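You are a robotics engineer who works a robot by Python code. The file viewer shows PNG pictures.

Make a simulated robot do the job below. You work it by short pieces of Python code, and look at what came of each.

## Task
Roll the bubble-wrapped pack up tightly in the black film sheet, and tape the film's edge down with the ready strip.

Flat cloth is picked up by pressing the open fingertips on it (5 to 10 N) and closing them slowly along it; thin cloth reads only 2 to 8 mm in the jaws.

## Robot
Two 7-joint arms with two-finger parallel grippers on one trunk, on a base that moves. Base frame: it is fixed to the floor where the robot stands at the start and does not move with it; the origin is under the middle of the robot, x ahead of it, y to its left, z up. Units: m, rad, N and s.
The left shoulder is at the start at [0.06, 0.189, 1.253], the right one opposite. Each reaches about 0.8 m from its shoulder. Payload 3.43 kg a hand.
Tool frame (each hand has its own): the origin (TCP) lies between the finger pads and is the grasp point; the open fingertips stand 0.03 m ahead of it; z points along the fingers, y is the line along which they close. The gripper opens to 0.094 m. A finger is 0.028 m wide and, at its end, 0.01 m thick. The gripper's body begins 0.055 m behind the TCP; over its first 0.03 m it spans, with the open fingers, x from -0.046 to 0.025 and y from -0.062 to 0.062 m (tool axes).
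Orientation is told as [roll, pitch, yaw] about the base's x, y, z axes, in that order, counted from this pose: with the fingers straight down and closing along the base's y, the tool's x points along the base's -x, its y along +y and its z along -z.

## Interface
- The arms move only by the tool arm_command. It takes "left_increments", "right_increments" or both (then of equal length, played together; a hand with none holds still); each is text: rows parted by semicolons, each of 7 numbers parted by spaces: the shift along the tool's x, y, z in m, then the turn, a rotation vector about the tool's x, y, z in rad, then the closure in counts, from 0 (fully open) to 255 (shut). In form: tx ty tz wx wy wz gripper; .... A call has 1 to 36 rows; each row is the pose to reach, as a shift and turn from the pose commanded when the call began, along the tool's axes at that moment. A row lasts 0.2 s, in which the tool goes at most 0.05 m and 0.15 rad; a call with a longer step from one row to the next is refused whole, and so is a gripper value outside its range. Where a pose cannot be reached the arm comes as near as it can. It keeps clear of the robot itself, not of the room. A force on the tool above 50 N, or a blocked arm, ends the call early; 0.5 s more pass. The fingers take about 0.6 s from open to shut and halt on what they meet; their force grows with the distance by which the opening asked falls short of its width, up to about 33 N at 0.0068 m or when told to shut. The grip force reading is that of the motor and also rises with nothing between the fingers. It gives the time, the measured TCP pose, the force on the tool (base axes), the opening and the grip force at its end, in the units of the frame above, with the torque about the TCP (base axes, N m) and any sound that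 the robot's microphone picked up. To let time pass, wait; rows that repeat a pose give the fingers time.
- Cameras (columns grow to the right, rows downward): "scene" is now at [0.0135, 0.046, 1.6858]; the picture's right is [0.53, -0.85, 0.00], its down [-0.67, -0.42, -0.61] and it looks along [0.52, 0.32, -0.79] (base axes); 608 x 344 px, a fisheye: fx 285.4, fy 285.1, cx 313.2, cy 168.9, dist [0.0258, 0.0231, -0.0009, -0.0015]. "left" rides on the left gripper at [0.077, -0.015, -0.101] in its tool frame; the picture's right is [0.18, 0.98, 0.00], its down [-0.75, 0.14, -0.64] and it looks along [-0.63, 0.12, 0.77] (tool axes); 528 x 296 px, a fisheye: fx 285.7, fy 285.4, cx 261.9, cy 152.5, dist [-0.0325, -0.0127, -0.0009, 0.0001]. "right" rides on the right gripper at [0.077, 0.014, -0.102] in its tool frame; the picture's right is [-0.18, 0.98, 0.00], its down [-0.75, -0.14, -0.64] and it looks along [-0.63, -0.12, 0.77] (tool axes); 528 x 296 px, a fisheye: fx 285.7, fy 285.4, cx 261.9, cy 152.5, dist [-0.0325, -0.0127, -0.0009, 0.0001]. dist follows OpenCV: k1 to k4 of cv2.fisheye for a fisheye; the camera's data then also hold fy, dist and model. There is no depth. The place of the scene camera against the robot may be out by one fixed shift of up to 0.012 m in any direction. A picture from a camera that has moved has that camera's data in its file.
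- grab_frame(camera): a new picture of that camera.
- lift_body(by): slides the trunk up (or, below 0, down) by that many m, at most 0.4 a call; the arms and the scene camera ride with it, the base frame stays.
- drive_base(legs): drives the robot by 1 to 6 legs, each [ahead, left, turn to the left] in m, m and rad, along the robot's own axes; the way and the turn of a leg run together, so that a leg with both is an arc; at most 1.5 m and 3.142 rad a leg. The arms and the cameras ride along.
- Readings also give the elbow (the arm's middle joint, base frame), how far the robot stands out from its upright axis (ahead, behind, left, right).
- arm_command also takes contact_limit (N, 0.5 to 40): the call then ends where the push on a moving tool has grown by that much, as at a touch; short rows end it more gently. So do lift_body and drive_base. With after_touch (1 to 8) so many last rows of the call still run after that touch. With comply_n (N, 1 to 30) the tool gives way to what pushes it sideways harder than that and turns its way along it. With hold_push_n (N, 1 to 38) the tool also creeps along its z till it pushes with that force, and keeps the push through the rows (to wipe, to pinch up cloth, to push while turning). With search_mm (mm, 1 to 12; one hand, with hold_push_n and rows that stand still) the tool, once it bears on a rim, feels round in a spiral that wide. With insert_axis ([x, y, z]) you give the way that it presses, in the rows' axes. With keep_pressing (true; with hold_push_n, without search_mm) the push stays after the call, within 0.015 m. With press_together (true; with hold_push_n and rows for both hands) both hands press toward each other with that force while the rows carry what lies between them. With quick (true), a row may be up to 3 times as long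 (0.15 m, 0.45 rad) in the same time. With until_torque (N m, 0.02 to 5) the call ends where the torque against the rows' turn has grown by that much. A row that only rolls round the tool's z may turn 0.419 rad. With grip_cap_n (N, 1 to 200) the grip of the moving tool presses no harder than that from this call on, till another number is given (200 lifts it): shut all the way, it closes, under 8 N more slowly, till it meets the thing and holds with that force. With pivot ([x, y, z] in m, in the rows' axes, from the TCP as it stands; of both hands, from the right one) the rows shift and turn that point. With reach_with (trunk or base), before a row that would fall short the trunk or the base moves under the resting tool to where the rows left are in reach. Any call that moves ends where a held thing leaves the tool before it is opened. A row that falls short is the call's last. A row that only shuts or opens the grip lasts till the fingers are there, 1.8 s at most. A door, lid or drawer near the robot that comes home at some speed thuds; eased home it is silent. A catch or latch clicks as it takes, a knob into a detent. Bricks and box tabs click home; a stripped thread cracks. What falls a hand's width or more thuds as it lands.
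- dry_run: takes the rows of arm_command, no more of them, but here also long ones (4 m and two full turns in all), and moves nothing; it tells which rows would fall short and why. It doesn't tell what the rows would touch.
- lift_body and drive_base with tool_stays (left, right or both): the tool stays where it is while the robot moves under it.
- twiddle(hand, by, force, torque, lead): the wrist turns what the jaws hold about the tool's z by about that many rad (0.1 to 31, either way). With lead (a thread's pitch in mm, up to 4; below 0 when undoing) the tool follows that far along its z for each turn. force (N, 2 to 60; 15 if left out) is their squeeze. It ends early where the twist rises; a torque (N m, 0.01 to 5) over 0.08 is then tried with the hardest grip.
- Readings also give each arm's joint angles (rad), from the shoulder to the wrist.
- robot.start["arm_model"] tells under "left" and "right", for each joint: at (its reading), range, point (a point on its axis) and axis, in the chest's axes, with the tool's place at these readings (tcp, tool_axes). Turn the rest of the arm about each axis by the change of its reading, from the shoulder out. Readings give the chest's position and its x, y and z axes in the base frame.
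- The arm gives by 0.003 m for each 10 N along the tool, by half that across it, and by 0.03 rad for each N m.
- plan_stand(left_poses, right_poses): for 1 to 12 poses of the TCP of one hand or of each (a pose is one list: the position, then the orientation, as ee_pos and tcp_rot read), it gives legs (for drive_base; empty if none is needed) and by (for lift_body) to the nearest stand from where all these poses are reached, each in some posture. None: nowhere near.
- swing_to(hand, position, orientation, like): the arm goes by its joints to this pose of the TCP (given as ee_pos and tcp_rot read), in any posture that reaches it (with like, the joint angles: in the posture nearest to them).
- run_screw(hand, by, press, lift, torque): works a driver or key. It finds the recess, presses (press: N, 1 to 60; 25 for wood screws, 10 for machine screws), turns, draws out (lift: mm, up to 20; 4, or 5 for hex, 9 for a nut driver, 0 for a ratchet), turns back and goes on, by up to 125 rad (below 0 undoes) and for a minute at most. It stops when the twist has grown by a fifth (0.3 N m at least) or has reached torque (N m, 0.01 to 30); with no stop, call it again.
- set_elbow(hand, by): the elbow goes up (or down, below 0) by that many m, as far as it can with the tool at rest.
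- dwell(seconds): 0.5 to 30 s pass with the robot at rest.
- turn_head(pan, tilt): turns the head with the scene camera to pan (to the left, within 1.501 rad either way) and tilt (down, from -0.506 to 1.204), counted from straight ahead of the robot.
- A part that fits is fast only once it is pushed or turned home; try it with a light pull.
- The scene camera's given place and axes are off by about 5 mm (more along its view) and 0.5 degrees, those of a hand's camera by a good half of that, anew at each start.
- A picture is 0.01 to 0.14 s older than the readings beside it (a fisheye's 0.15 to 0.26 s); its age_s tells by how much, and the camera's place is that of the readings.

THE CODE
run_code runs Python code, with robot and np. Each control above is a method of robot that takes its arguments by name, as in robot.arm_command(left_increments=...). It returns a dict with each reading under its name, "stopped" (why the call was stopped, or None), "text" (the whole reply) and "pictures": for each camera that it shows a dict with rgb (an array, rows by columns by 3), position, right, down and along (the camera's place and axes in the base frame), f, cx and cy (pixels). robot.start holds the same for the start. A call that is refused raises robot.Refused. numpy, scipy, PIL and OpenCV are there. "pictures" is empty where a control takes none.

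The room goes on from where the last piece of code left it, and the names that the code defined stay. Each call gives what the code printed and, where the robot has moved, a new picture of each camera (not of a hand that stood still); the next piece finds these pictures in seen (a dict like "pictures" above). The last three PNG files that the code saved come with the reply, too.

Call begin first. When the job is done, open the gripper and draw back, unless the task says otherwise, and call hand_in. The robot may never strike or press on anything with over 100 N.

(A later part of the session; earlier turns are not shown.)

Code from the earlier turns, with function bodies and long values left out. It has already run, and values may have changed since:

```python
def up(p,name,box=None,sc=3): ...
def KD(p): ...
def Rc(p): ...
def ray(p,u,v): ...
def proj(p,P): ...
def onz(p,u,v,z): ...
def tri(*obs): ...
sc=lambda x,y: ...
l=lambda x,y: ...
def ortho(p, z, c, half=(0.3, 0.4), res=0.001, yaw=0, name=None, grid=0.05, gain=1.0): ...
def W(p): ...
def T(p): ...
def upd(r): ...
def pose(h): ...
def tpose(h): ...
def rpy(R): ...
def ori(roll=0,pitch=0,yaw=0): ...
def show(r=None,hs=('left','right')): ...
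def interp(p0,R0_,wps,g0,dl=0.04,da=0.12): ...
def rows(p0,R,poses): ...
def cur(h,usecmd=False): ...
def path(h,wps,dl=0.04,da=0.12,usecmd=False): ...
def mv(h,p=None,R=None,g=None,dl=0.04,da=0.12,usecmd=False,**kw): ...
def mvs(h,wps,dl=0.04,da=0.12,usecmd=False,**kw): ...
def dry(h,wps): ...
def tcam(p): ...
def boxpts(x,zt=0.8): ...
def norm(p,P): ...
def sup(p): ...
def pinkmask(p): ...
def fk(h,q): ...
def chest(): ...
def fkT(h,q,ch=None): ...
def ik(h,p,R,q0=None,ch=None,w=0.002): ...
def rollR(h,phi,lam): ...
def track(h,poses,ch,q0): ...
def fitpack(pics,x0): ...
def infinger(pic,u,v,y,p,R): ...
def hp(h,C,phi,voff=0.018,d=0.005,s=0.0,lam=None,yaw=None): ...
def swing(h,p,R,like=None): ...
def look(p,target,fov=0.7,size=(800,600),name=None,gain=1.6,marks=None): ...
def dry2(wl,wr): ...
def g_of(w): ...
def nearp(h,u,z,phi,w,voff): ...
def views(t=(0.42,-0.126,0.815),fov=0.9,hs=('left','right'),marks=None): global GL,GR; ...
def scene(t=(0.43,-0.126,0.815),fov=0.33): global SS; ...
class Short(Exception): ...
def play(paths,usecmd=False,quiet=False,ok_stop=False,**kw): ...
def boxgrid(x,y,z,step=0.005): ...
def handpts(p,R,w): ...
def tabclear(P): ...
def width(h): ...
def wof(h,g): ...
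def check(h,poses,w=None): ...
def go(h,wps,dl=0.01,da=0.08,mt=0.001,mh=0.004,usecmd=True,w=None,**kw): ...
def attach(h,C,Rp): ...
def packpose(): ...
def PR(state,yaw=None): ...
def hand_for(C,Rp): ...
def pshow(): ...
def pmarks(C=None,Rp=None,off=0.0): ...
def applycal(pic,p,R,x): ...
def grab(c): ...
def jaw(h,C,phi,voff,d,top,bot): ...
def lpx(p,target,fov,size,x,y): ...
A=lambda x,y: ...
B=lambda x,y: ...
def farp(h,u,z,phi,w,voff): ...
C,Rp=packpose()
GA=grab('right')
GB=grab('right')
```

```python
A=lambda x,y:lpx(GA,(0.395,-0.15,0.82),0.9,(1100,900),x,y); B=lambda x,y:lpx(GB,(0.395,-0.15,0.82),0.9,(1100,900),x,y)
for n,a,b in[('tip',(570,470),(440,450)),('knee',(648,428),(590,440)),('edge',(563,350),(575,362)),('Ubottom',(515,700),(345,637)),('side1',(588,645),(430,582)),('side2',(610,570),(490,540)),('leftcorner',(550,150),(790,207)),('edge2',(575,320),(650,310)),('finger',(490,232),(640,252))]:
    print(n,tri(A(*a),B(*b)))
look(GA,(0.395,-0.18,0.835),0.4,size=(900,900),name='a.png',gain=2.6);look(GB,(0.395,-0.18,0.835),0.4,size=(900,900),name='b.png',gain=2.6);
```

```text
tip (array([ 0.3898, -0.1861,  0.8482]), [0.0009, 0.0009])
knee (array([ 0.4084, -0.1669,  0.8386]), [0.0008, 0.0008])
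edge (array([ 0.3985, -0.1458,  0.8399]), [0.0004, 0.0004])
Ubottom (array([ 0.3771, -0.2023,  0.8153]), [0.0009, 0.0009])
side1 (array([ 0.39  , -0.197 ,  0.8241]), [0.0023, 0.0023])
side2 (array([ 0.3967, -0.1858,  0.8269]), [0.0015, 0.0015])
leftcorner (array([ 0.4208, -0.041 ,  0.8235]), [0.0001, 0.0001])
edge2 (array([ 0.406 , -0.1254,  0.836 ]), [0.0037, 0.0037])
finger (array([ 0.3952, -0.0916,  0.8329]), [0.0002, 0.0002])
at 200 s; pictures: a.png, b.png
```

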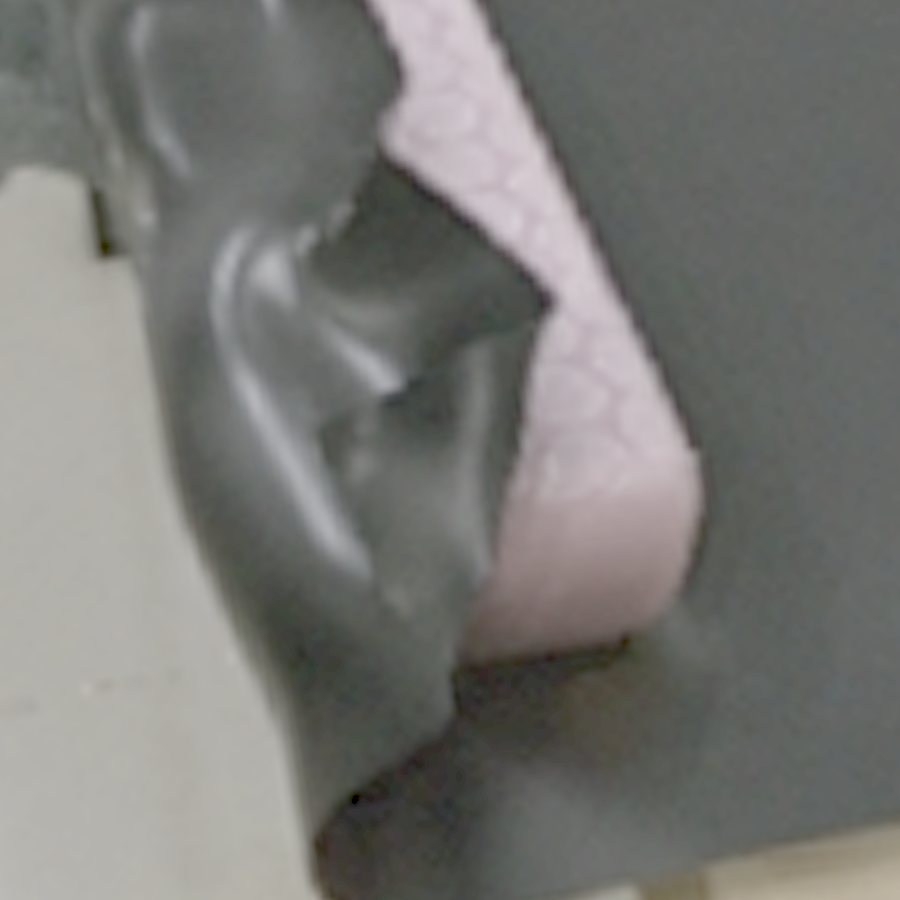

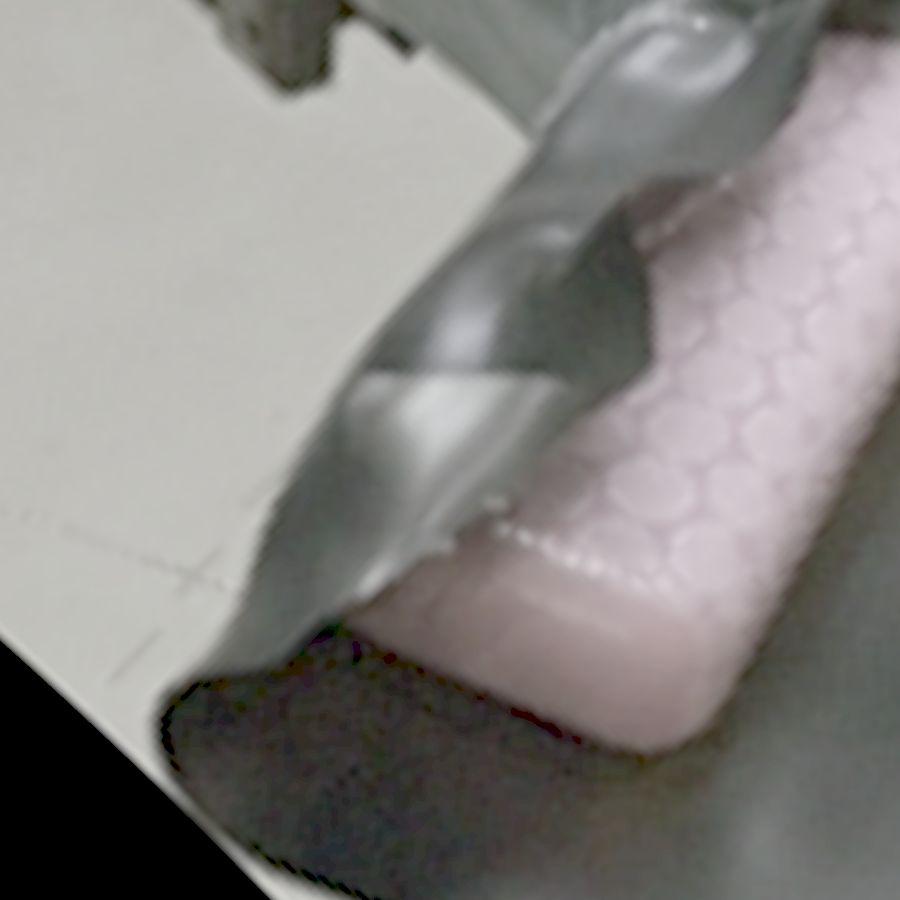

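```python
def tipp(h,tip,phi,w,lam=None): 
    return hp(h,tip,phi,0,d=0,lam=lam)+((255 if w==0 else g_of(w)),)
go('right',[tipp('right',[0.392,-0.195,0.875],-5,0.04),],dl=0.012)
go('right',[tipp('right',[0.393,-0.182,0.8385],-5,0.036)],dl=0.005)
GA=grab('right'); look(GA,(0.393,-0.18,0.835),0.9,size=(900,700),name='a.png',gain=2.4); scene()
```

```text
clear table 0.0584 hand 0.0938
t 202.2 stopped: None
  right p [ 0.3895 -0.2086  0.9006] z [ 0.083  0.499 -0.862] y [-0.996  0.014 -0.088] F [-0.3  0.4  0.2] w 0.0665 gf 0.1 q [-0.003, 0.859, 0.101, 1.981, -1.738, -0.531, 0.222]
clear table 0.0331 hand 0.0766
t 204.5 stopped: None
  right p [ 0.3903 -0.1968  0.8657] z [ 0.078  0.5   -0.862] y [-0.996  0.011 -0.084] F [-0.3  0.8 -0.2] w 0.0353 gf 0.0 q [-0.038, 0.949, 0.147, 1.899, -1.625, -0.52, 0.129]
at 204 s; pictures: scene, right, a.png, b.png
```

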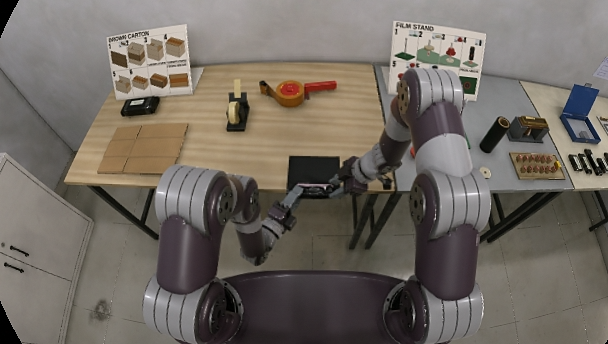

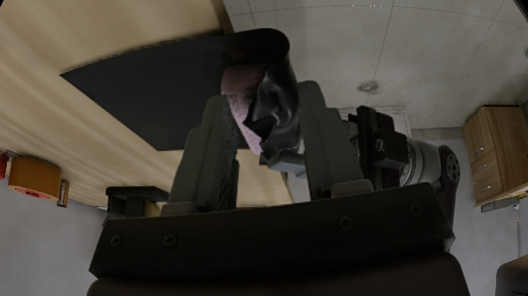

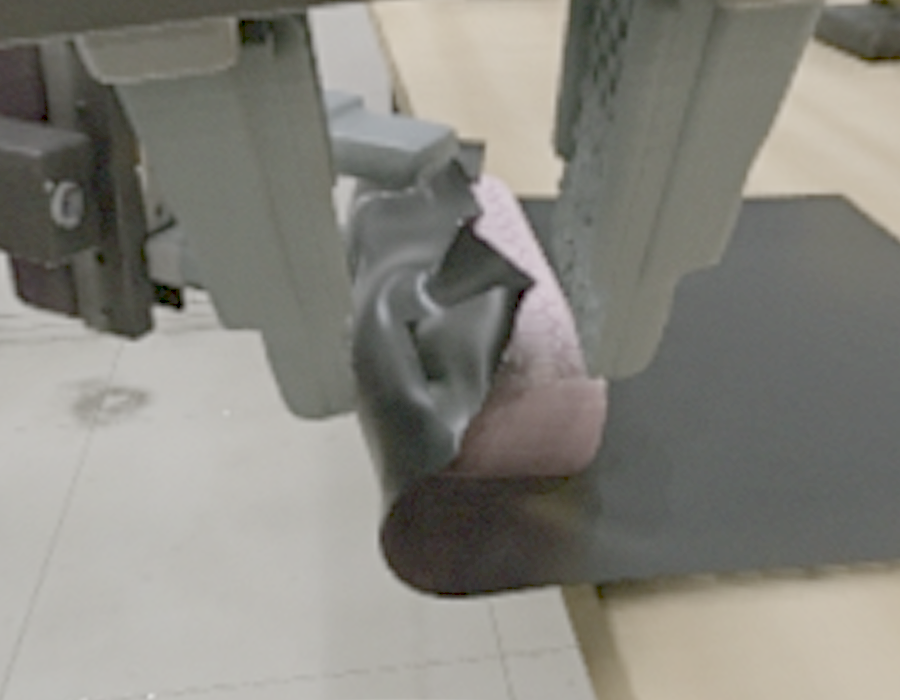

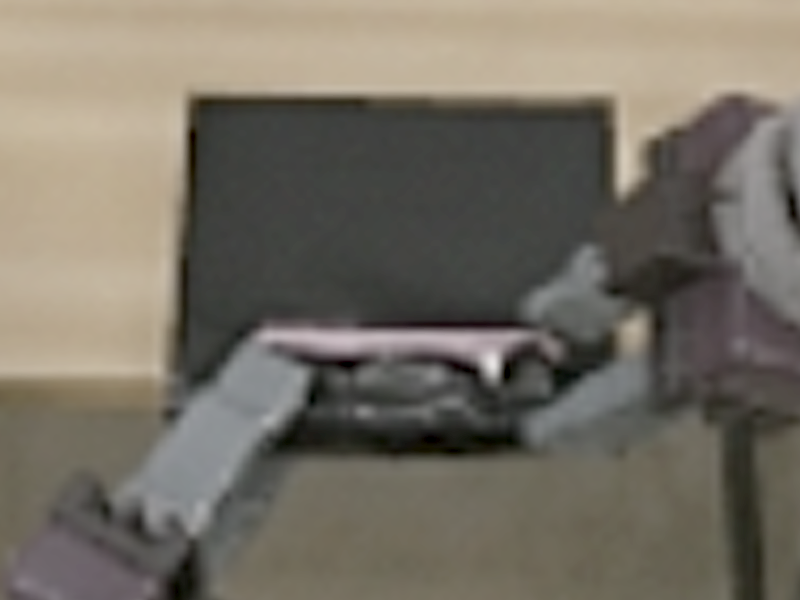

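```python
print(tri(lpx(GA,(0.393,-0.18,0.835),0.9,(900,700),413,322),B(440,450)))
go('right',[tipp('right',[0.396,-0.182,0.8385],-5,0.03)],dl=0.005)
mv('right',None,None,g=255,usecmd=True)
GA=grab('right'); look(GA,(0.393,-0.18,0.835),0.9,size=(900,700),name='c.png',gain=2.4)
go('right',[tipp('right',[0.399,-0.192,0.843],0,0)],dl=0.002,w=0.002)
GA=grab('right'); look(GA,(0.395,-0.18,0.835),0.9,size=(900,700),name='a.png',gain=2.4); scene()
```

```text
(array([ 0.3866, -0.1805,  0.8414]), [0.0003, 0.0003])
clear table 0.0328 hand 0.0762
t 205.1 stopped: None
  right p [ 0.3917 -0.1968  0.8649] z [ 0.077  0.5   -0.862] y [-0.997  0.012 -0.082] F [0.2 0.1 1. ] w 0.0296 gf 0.1 q [-0.037, 0.955, 0.138, 1.892, -1.644, -0.522, 0.148]
t 206.8 stopped: None
  right p [ 0.392  -0.1969  0.8645] z [ 0.076  0.5   -0.862] y [-0.997  0.01  -0.082] F [ 1.   0.6 -0.1] w 0.0018 gf 9.5 q [-0.037, 0.956, 0.138, 1.89, -1.646, -0.522, 0.148]
  >> left_mean force: [0.04, -0.08, -0.04]
  >> right_mean force: [0.21, 0.06, -0.04]
clear table 0.0330 hand 0.0764
t 209.1 stopped: None
  right p [ 0.3981 -0.2062  0.8697] z [ 0.002  0.504 -0.864] y [-1.     0.011  0.004] F [-0.2  3.1 -0.8] w 0.0018 gf 13.7 q [-0.009, 1.005, 0.056, 1.857, -1.916, -0.565, 0.431]
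at 209 s; pictures: scene, right, c.png, a.png, b.png
```

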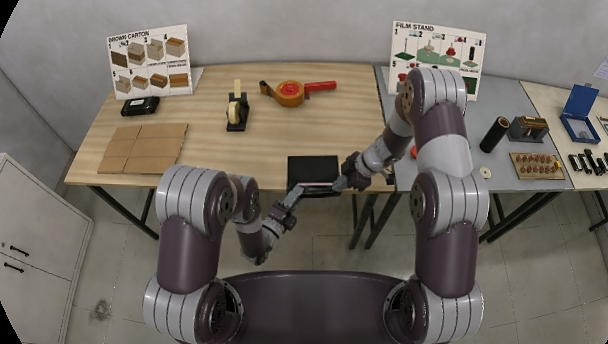

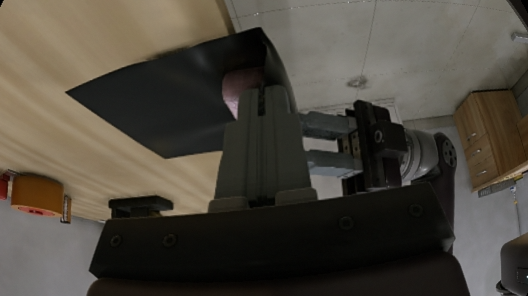

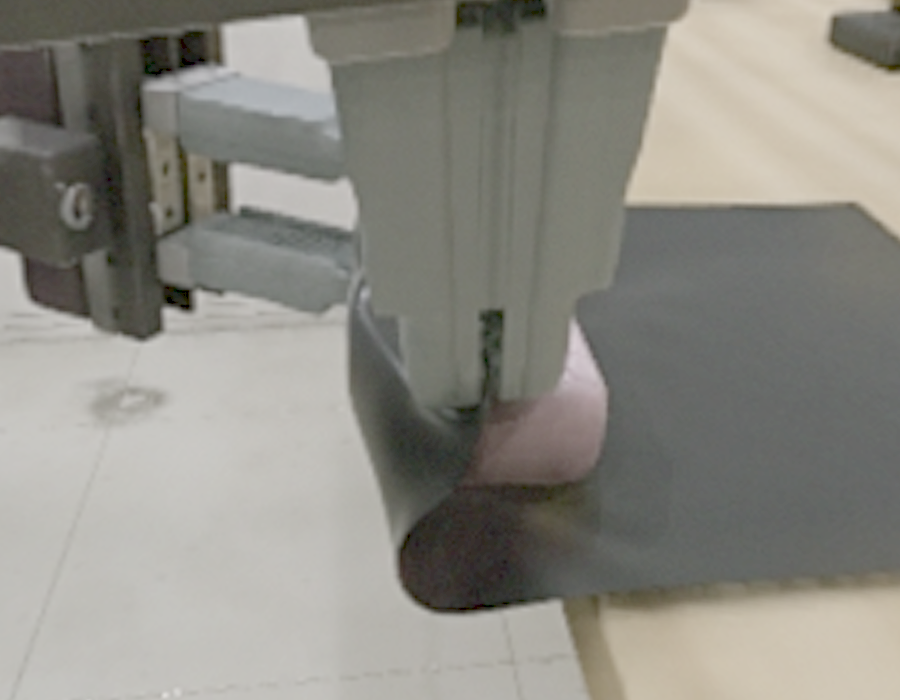

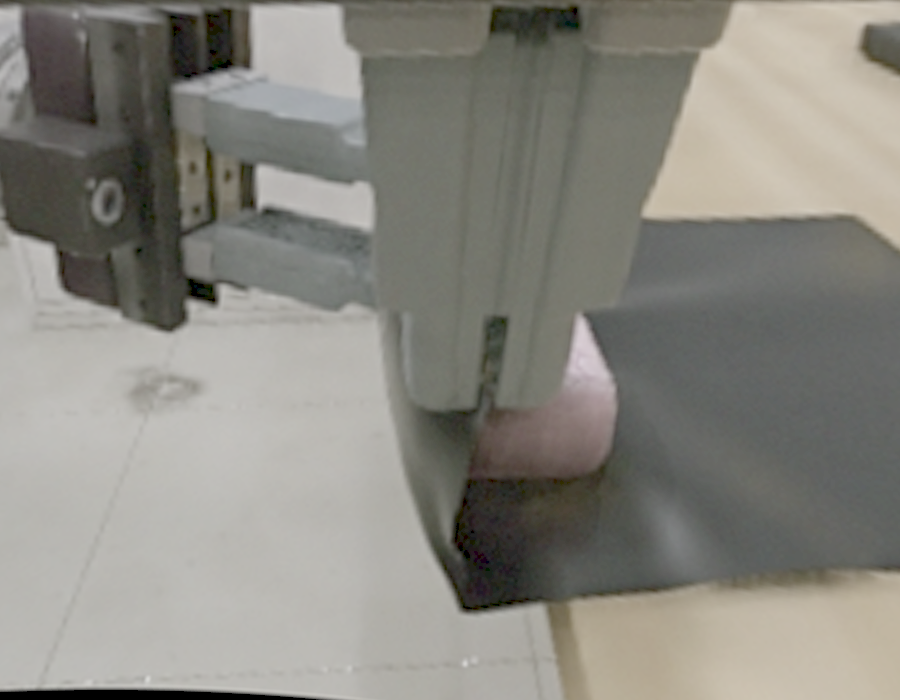

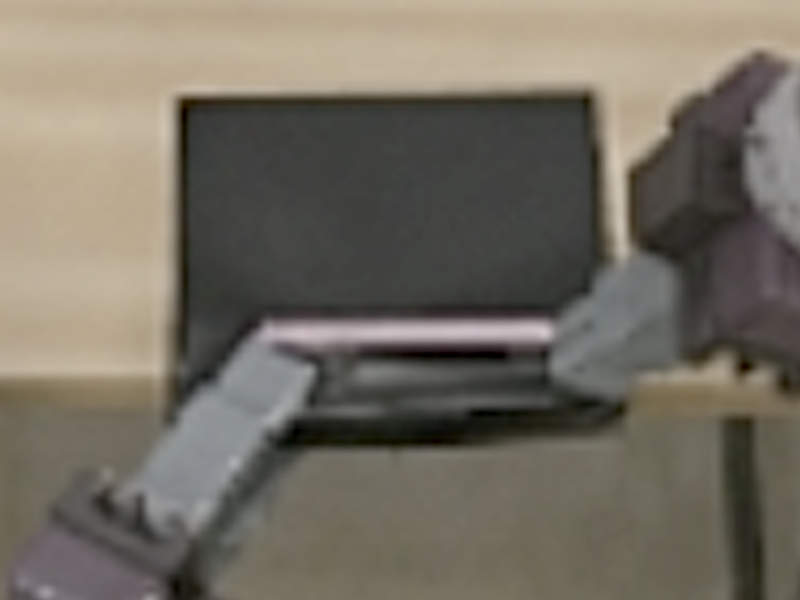

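```python
go('right',[tipp('right',[0.404,-0.1905,0.839],10,0)],dl=0.002,w=0.002)
mv('right',None,None,g=g_of(0.016),usecmd=True)
go('right',[tipp('right',[0.408,-0.205,0.868],10,0.016)],dl=0.005)
C,Rp=packpose()
go('right',[hp('right',C,-10,0.06,d=-0.06,lam=20)+(0,)],dl=0.015)
GA=grab('right'); look(GA,(0.395,-0.15,0.82),0.9,size=(1100,900),name='a.png',gain=2.4); scene(); show()
```

```text
clear table 0.0302 hand 0.0830
t 210.6 stopped: None
  right p [ 0.407  -0.2051  0.8652] z [-0.149  0.504 -0.851] y [-0.984  0.01   0.178] F [-0.7  2.1  0.8] w 0.0018 gf 13.9 q [-0.009, 1.121, -0.037, 1.714, -2.257, -0.716, 0.857]
t 211.2 stopped: None
  right p [ 0.4072 -0.2055  0.8653] z [-0.147  0.506 -0.85 ] y [-0.984  0.011  0.177] F [0.4 0.  0.4] w 0.0156 gf 0.1 q [-0.007, 1.122, -0.037, 1.712, -2.258, -0.719, 0.857]
  >> left_mean force: [0.6, -0.36, -0.08]
  >> right_mean force: [-0.48, 0.76, -0.34]
clear table 0.0331 hand 0.0865
t 213.1 stopped: None
  right p [ 0.4114 -0.2205  0.8921] z [-0.147  0.506 -0.85 ] y [-0.984  0.011  0.177] F [-0.3 -0.5 -0.5] w 0.0156 gf 0.0 q [0.028, 1.059, -0.054, 1.737, -2.327, -0.764, 0.906]
clear table 0.0564 hand 0.0974
t 214.7 stopped: None
  right p [ 0.3821 -0.198   0.9024] z [ 0.161  0.346 -0.924] y [-0.986  0.015 -0.166] F [0.2 0.4 0.5] w 0.0936 gf 0.0 q [-0.133, 0.716, 0.248, 1.993, -1.463, -0.328, 0.044]
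t 214.7 stopped: None
  left p [ 0.3746 -0.0676  0.8173] z [ 0.858 -0.51  -0.056] y [0.069 0.008 0.998] F [-0.6  0.   0.3] w 0.0258 gf 10.1 q [-0.143, 1.096, 1.323, 0.962, -0.405, -1.738, -1.623]
  right p [ 0.3821 -0.198   0.9024] z [ 0.161  0.346 -0.924] y [-0.986  0.015 -0.166] F [0.2 0.4 0.5] w 0.0936 gf 0.0 q [-0.133, 0.716, 0.248, 1.993, -1.463, -0.328, 0.044]
at 215 s; pictures: scene, right, a.png, b.png
```

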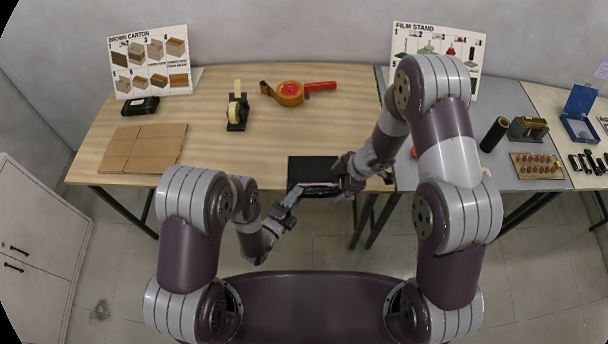

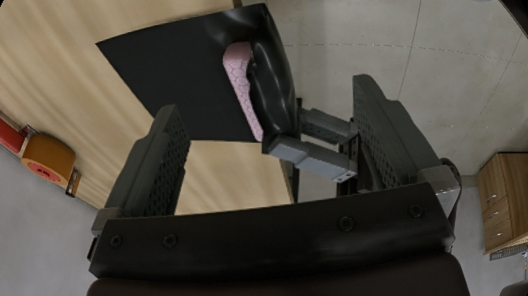

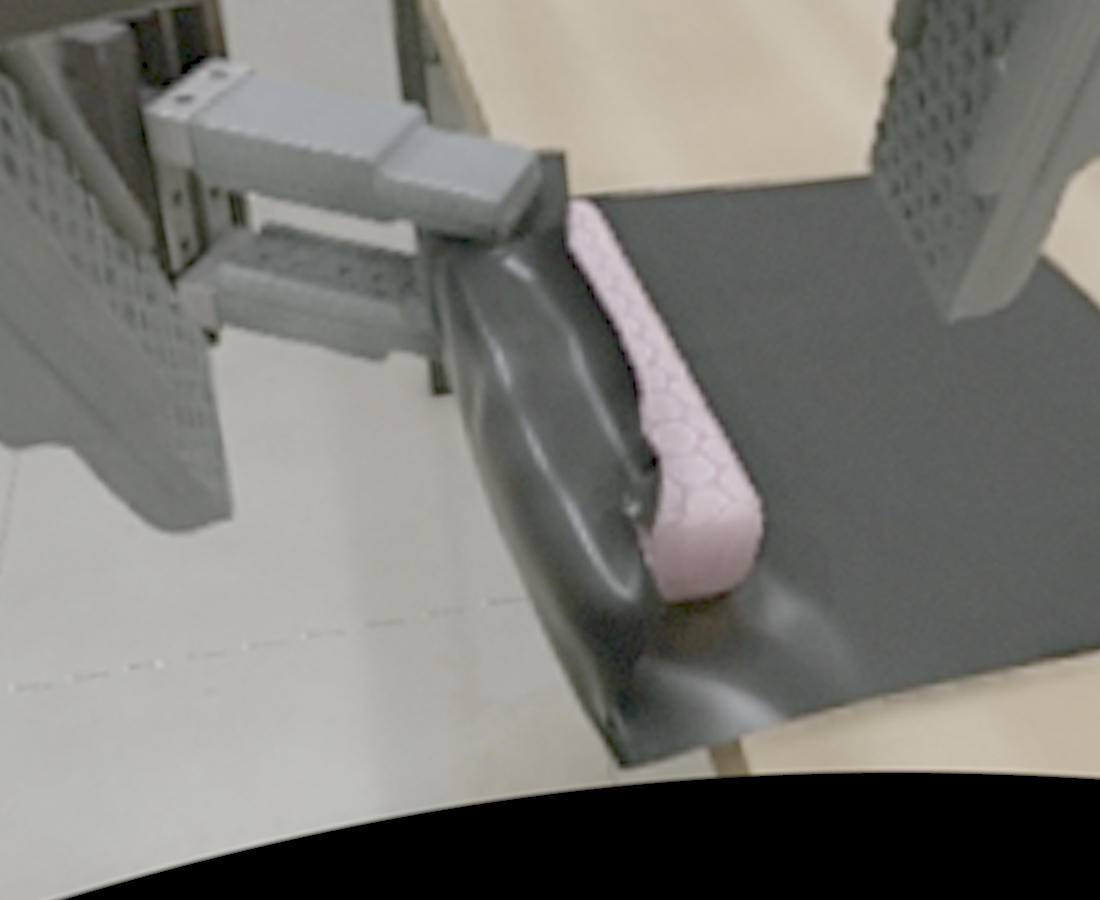

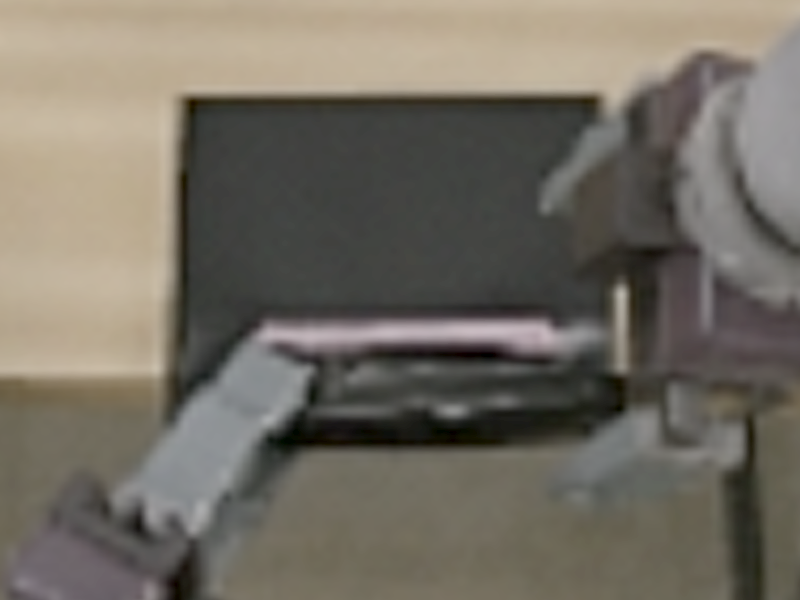

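```python
pshow()
A=lambda x,y:lpx(GA,(0.395,-0.15,0.82),0.9,(1100,900),x,y)
print(onz(*A(598,210),0.8245),onz(*A(757,497),0.8245),onz(*A(680,350),0.8245))
print('flap edge',onz(*A(570,250),0.831),onz(*A(620,330),0.833),onz(*A(645,430),0.833))
print('tail',onz(*A(870,177),0.801), onz(*A(600,196),0.801),onz(*A(1090,650),0.801),onz(*A(800,716),0.801))
C,Rp=packpose()
def outline(pic,C,Rp):
    P=boxpts([0,0,np.pi/2,0.115,0.041,0.025,0.007],-0.0125)@Rp.T+C
    from scipy.spatial import ConvexHull
    hv=ConvexHull(norm(pic,P)).vertices; return [P[list(hv)+[hv[0]]]]
look(GA,(0.395,-0.15,0.82),0.9,size=(1100,900),name='a.png',gain=2.4,marks=outline(GA,C,Rp));
```

```text
pack [ 0.3979 -0.1274  0.815 ] axis [ 0.0358  0.9993 -0.0098] state 4.0
[ 0.4245 -0.0746  0.8245] [ 0.427  -0.1751  0.8245] [ 0.4268 -0.1314  0.8245]
flap edge [ 0.4112 -0.0998  0.831 ] [ 0.4132 -0.1329  0.833 ] [ 0.4095 -0.1625  0.833 ]
tail [ 0.5173 -0.037   0.801 ] [ 0.4378 -0.0295  0.801 ] [ 0.4831 -0.2045  0.801 ] [ 0.4263 -0.2057  0.801 ]
at 215 s; pictures: a.png
```

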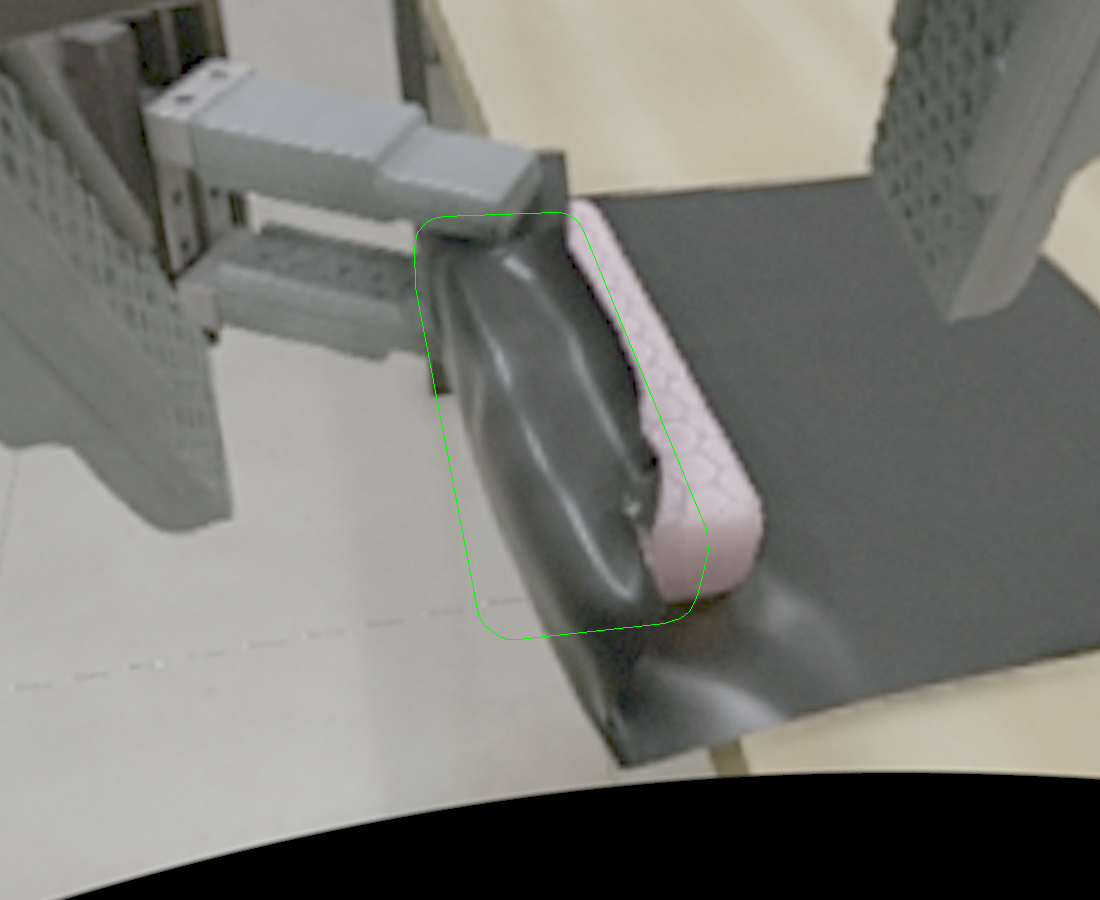

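```python
attach('left',[0.4055,-0.1235,0.8145],PR(3,0.025))
look(GA,(0.395,-0.15,0.82),0.9,size=(900,740),name='c.png',gain=2.4,marks=outline(GA,*packpose()))
PY=0.0
go('left',[hand_for([0.398,-0.124,0.815],PR(3,0.0))],dl=0.002,da=0.01,usecmd=False,mt=0)
pshow(); GA=grab('right'); look(GA,(0.395,-0.15,0.82),0.9,size=(900,740),name='a.png',gain=2.4,marks=outline(GA,*packpose())); scene()
```

```text
clear table 0.0048 hand 0.0976
t 215.9 stopped: None
  left p [ 0.3682 -0.0677  0.8182] z [ 0.848 -0.528 -0.053] y [0.065 0.004 0.998] F [-0.8 -0.1 -0.1] w 0.0258 gf 9.8 q [-0.127, 1.091, 1.335, 0.967, -0.443, -1.747, -1.642]
pack [ 0.3979 -0.1242  0.8154] axis [-0.0041  1.      0.0018] state 2.7
at 216 s; pictures: scene, left, c.png, a.png, b.png
```

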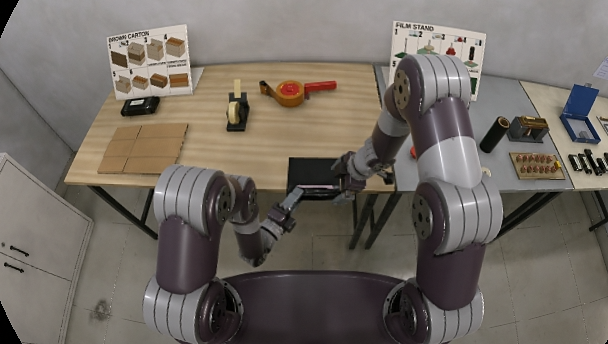

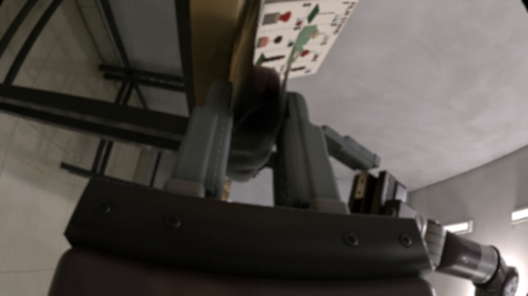

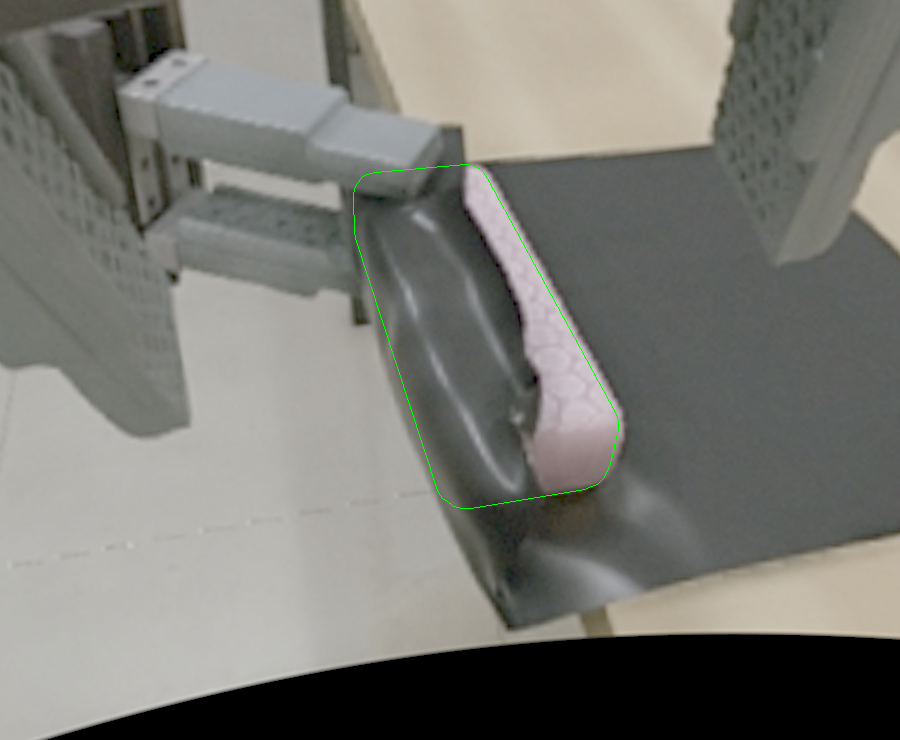

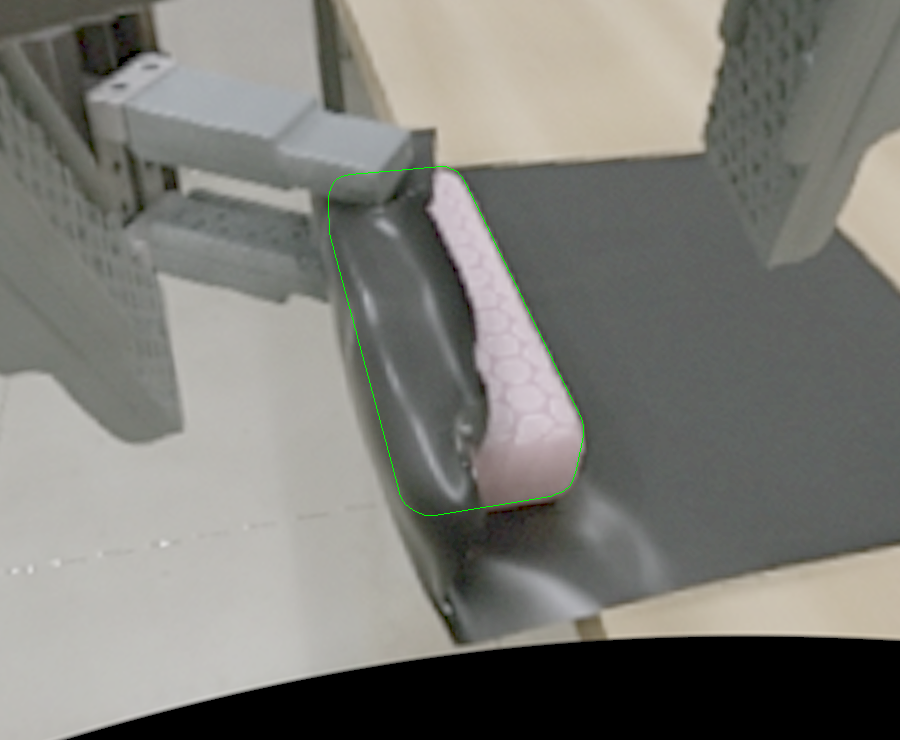

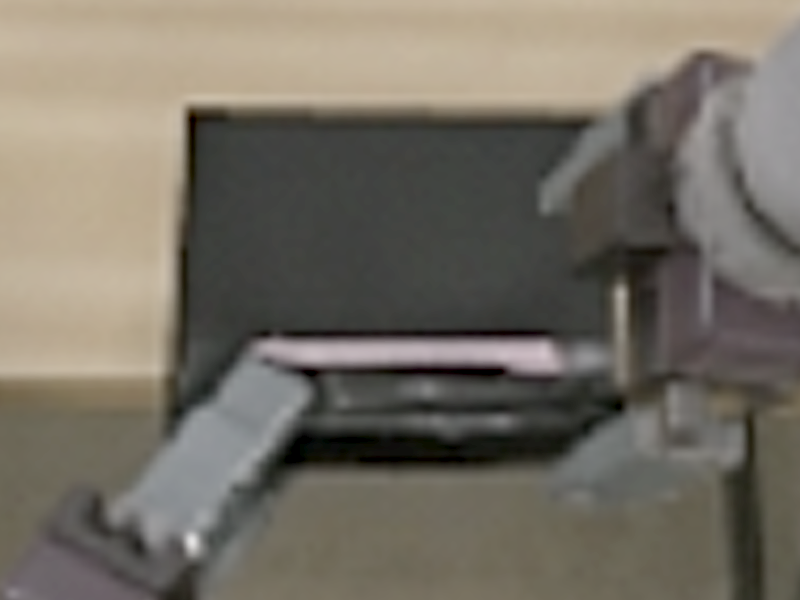

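```python
C,Rp=packpose()
go('right',[hp('right',C+[0,0,0.02],-55,0.06,d=-0.055)+(g_of(0.06),),jaw('right',C,-86,0.02,-0.042,0.024,-0.022)],dl=0.015)
C,Rp=packpose(); pshow()
go('right',[jaw('right',C,-87,0.02,-0.028,0.023,-0.021),jaw('right',C,-87,0.02,-0.012,0.0205,-0.0195),jaw('right',C,-87,0.02,0.0015,0.019,-0.019)],dl=0.003)
mv('right',None,None,g=255,usecmd=True)
show();pshow();views(t=(0.39,-0.126,0.82),fov=1.4); scene()
```

```text
clear table 0.0481 hand 0.0508
t 220.2 stopped: None
  right p [ 0.3294 -0.1611  0.8215] z [ 0.863  0.503 -0.058] y [-0.069  0.005 -0.998] F [ 0.3  0.9 -0.1] w 0.0484 gf 0.0 q [-0.354, 1.133, 1.264, 1.161, -0.178, -1.923, -1.604]
pack [ 0.398  -0.1243  0.8154] axis [-0.0041  1.      0.0018] state 2.7
clear table 0.0040 hand 0.0366
t 223.7 stopped: None
  right p [ 0.3721 -0.16    0.8173] z [ 0.863  0.503 -0.049] y [-0.059  0.005 -0.998] F [-0.2 -0.5  0.4] w 0.0381 gf 0.0 q [-0.274, 1.134, 1.251, 1.023, -0.253, -1.782, -1.604]
t 225.2 stopped: None
  right p [ 0.3726 -0.1598  0.817 ] z [ 0.862  0.505 -0.044] y [-0.053  0.004 -0.999] F [ 0.4 -1.1  2.5] w 0.029 gf 9.4 q [-0.274, 1.138, 1.25, 1.019, -0.251, -1.782, -1.606]
  >> left_mean force: [-0.36, 0.08, 0.06]
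  >> right_mean force: [0.2, -0.04, 1.26]
t 225.2 stopped: None
  left p [ 0.368  -0.0676  0.8177] z [ 0.847 -0.528 -0.056] y [ 0.065 -0.001  0.998] F [-0.4  0.7  0.2] w 0.0262 gf 10.0 q [-0.126, 1.087, 1.337, 0.97, -0.445, -1.744, -1.648]
  right p [ 0.3726 -0.1598  0.817 ] z [ 0.862  0.505 -0.044] y [-0.053  0.004 -0.999] F [ 0.4 -1.1  2.5] w 0.029 gf 9.4 q [-0.274, 1.138, 1.25, 1.019, -0.251, -1.782, -1.606]
  >> left_mean force: [-0.36, 0.08, 0.06]
  >> right_mean force: [0.2, -0.04, 1.26]
pack [ 0.3977 -0.1241  0.8146] axis [-0.004   1.      0.0068] state 2.8
at 226 s; pictures: scene, right, a.png, b.png
```

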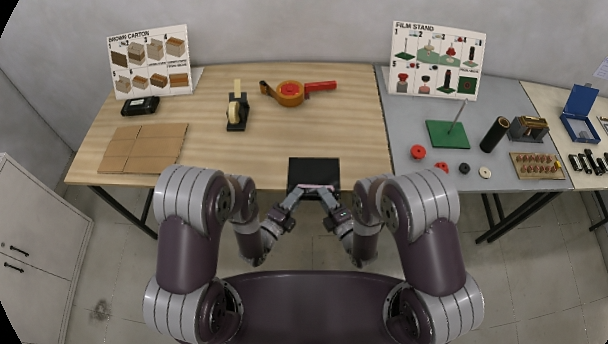

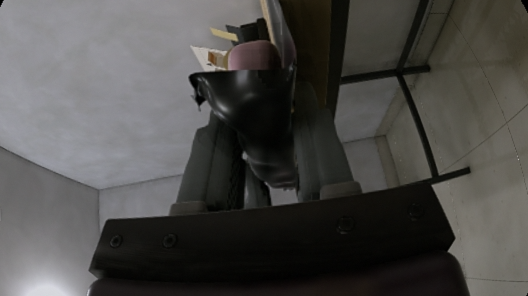

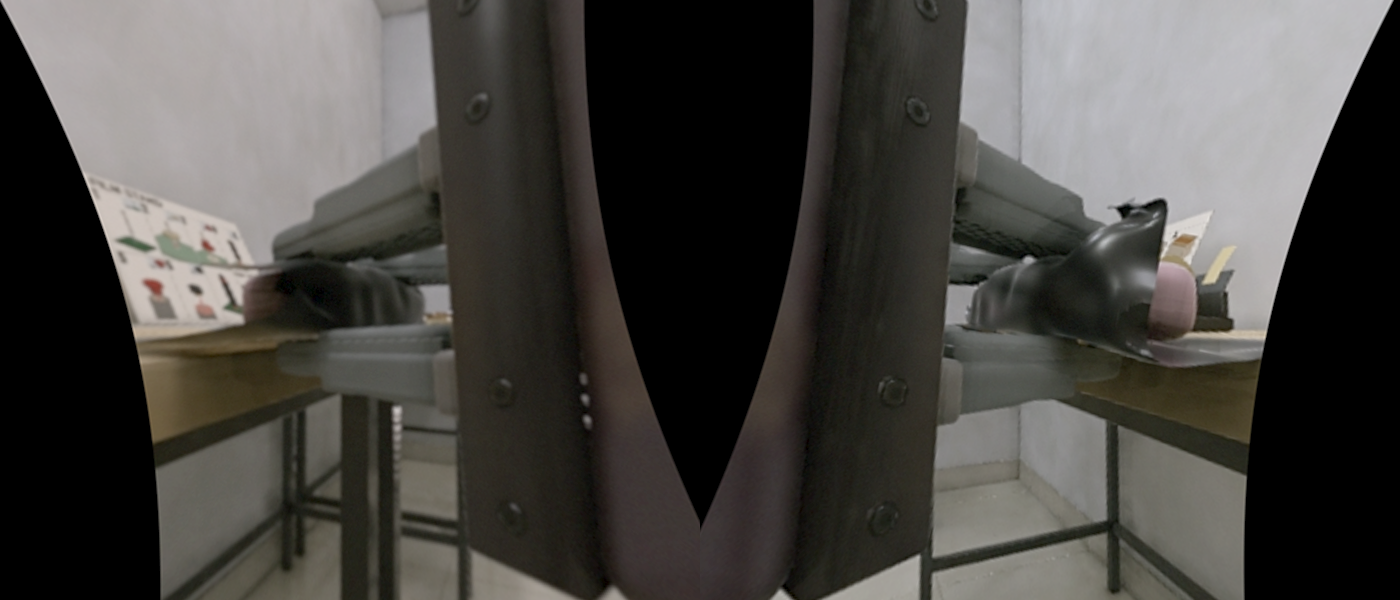

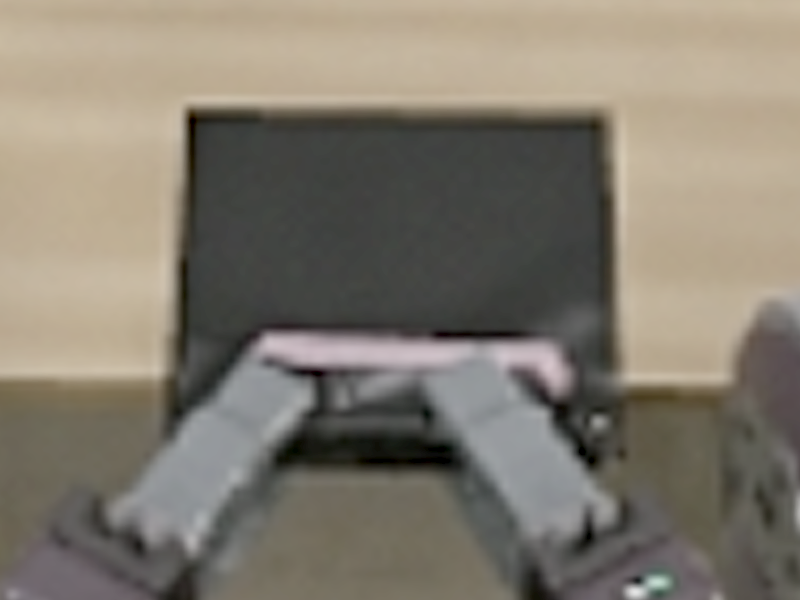

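```python
attach('right',[0.399,-0.124,0.8146],PR(2.8,-0.023))
mv('left',None,None,g=g_of(0.036))
go('right',[hand_for([0.394,-0.124,0.815],PR(3,0.0))],dl=0.002,da=0.01,usecmd=False,mt=0)
C,Rp=packpose(); pshow()
go('left',[jaw('left',C,-87,0.041,0.005,0.018,-0.018)],dl=0.002,da=0.01,usecmd=False)
mv('left',None,None,g=255,usecmd=True)
show();pshow();views(t=(0.39,-0.126,0.82),fov=1.4); scene()
```

```text
t 226.7 stopped: None
  left p [ 0.3681 -0.0677  0.8182] z [ 0.847 -0.528 -0.056] y [ 0.065 -0.001  0.998] F [0. 0. 0.] w 0.0361 gf 0.1 q [-0.126, 1.086, 1.337, 0.972, -0.445, -1.745, -1.646]
  >> left_mean force: [0.6, 0.06, -0.28]
  >> right_mean force: [0.11, 0.12, 0.54]
clear table 0.0068 hand 0.0373
t 228.0 stopped: None
  right p [ 0.3695 -0.1591  0.8173] z [ 0.851  0.523 -0.045] y [-0.057  0.007 -0.998] F [-1.1  0.3  0.5] w 0.0287 gf 9.8 q [-0.257, 1.136, 1.255, 1.019, -0.293, -1.787, -1.611]
pack [ 0.3951 -0.1228  0.815 ] axis [0.002  1.     0.0046] state 3.0
clear table 0.0033 hand 0.0364
t 229.3 stopped: None
  left p [ 0.3752 -0.0667  0.8183] z [ 0.865 -0.499 -0.051] y [0.059 0.002 0.998] F [ 0.2  0.1 -0.2] w 0.0361 gf 0.0 q [-0.154, 1.103, 1.325, 0.955, -0.382, -1.747, -1.63]
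t 230.8 stopped: None
  left p [ 0.3753 -0.0664  0.8179] z [ 0.867 -0.497 -0.048] y [0.056 0.002 0.998] F [-0.6 -0.9  0.3] w 0.0258 gf 9.7 q [-0.152, 1.108, 1.325, 0.951, -0.384, -1.749, -1.632]
  >> left_mean force: [-0.01, -0.02, 0.33]
  >> right_mean force: [-0.04, 0.2, 0.21]
t 230.8 stopped: None
  left p [ 0.3753 -0.0664  0.8179] z [ 0.867 -0.497 -0.048] y [0.056 0.002 0.998] F [-0.6 -0.9  0.3] w 0.0258 gf 9.7 q [-0.152, 1.108, 1.325, 0.951, -0.384, -1.749, -1.632]
  right p [ 0.368  -0.1582  0.8177] z [ 0.851  0.523 -0.045] y [-0.053  0.001 -0.999] F [0.  1.1 0.7] w 0.0262 gf 9.4 q [-0.26, 1.136, 1.257, 1.021, -0.288, -1.787, -1.62]
  >> left_mean force: [-0.01, -0.02, 0.33]
  >> right_mean force: [-0.04, 0.2, 0.21]
pack [ 0.3937 -0.1219  0.8152] axis [ 0.002   1.     -0.0014] state 2.8
at 231 s; pictures: scene, right, left, a.png, b.png
```

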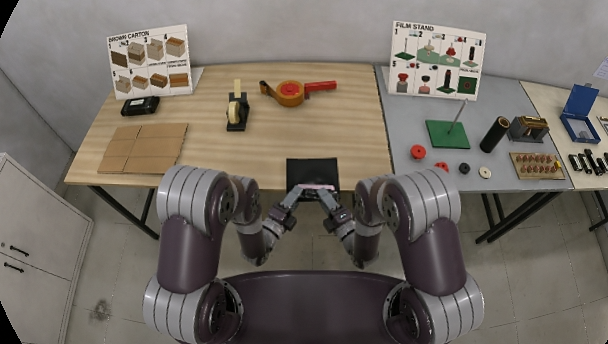

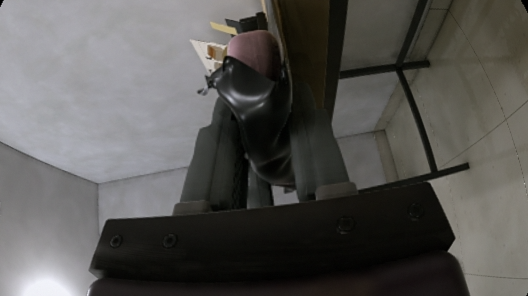

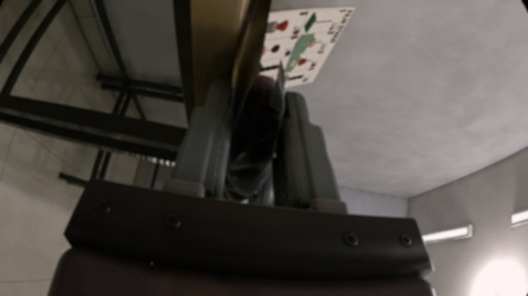

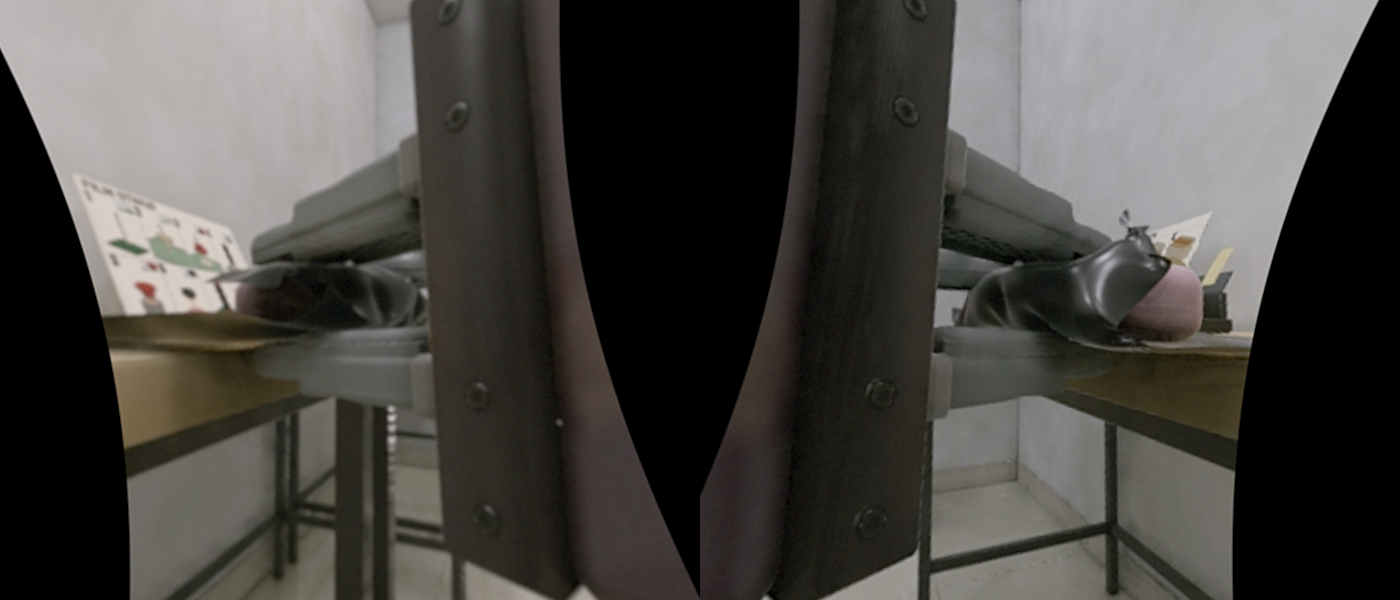

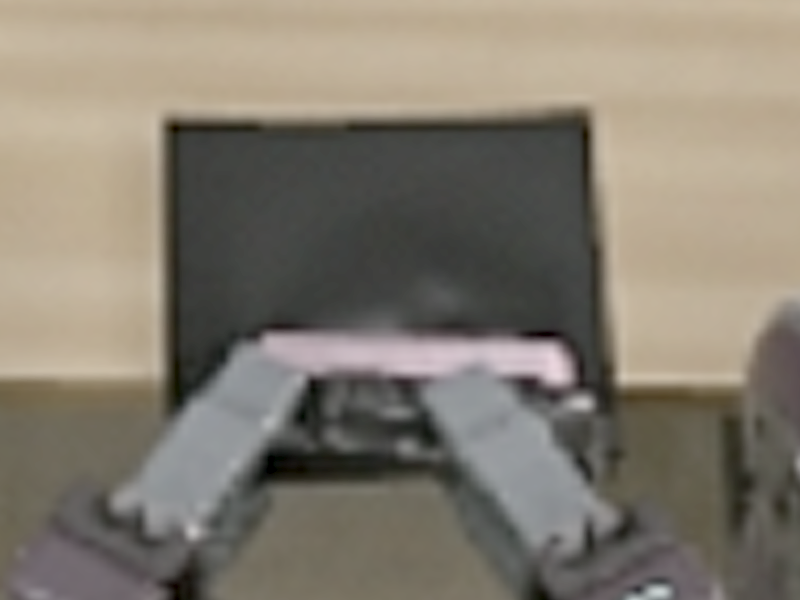

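```python
attach('left',[0.3995,-0.126,0.815],PR(3,-0.02))
mv('right',None,None,g=g_of(0.04))
go('left',[hand_for([0.394,-0.126,0.8155],PR(3,-0.005))],dl=0.002,da=0.01,usecmd=False,mt=0)
C,Rp=packpose(); pshow()
go('right',[jaw('right',C,-87,0.022,0.006,0.02,-0.02)],dl=0.002,da=0.01,usecmd=False)
GR=grab('right'); look(GR,(0.39,-0.16,0.82),1.2,size=(900,700),name='c.png',gain=2.2,marks=outline(GR,*packpose())); scene()
```

```text
t 231.4 stopped: None
  right p [ 0.3679 -0.1581  0.8178] z [ 0.852  0.522 -0.044] y [-0.055  0.006 -0.998] F [-0.2 -0.1 -0.1] w 0.04 gf 0.1 q [-0.26, 1.14, 1.257, 1.018, -0.288, -1.791, -1.613]
  >> left_mean force: [0.3, -0.09, 0.05]
  >> right_mean force: [0.42, 0.26, 0.11]
clear table 0.0038 hand 0.0370
t 232.9 stopped: None
  left p [ 0.368  -0.068   0.8163] z [ 0.87  -0.49  -0.048] y [0.056 0.002 0.998] F [-0.3 -0.5 -0.5] w 0.0258 gf 10.2 q [-0.171, 1.103, 1.337, 0.96, -0.356, -1.766, -1.632]
pack [ 0.3927 -0.1274  0.8134] axis [0.012  0.9999 0.0009] state 3.0
clear table 0.0049 hand 0.0368
t 234.3 stopped: None
  right p [ 0.3745 -0.166   0.8138] z [ 0.864  0.501 -0.049] y [-0.051 -0.009 -0.999] F [ 0.4  0.8 -0.1] w 0.04 gf 0.0 q [-0.241, 1.147, 1.248, 1.011, -0.284, -1.777, -1.625]
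at 234 s; pictures: scene, right, left, c.png, b.png
```

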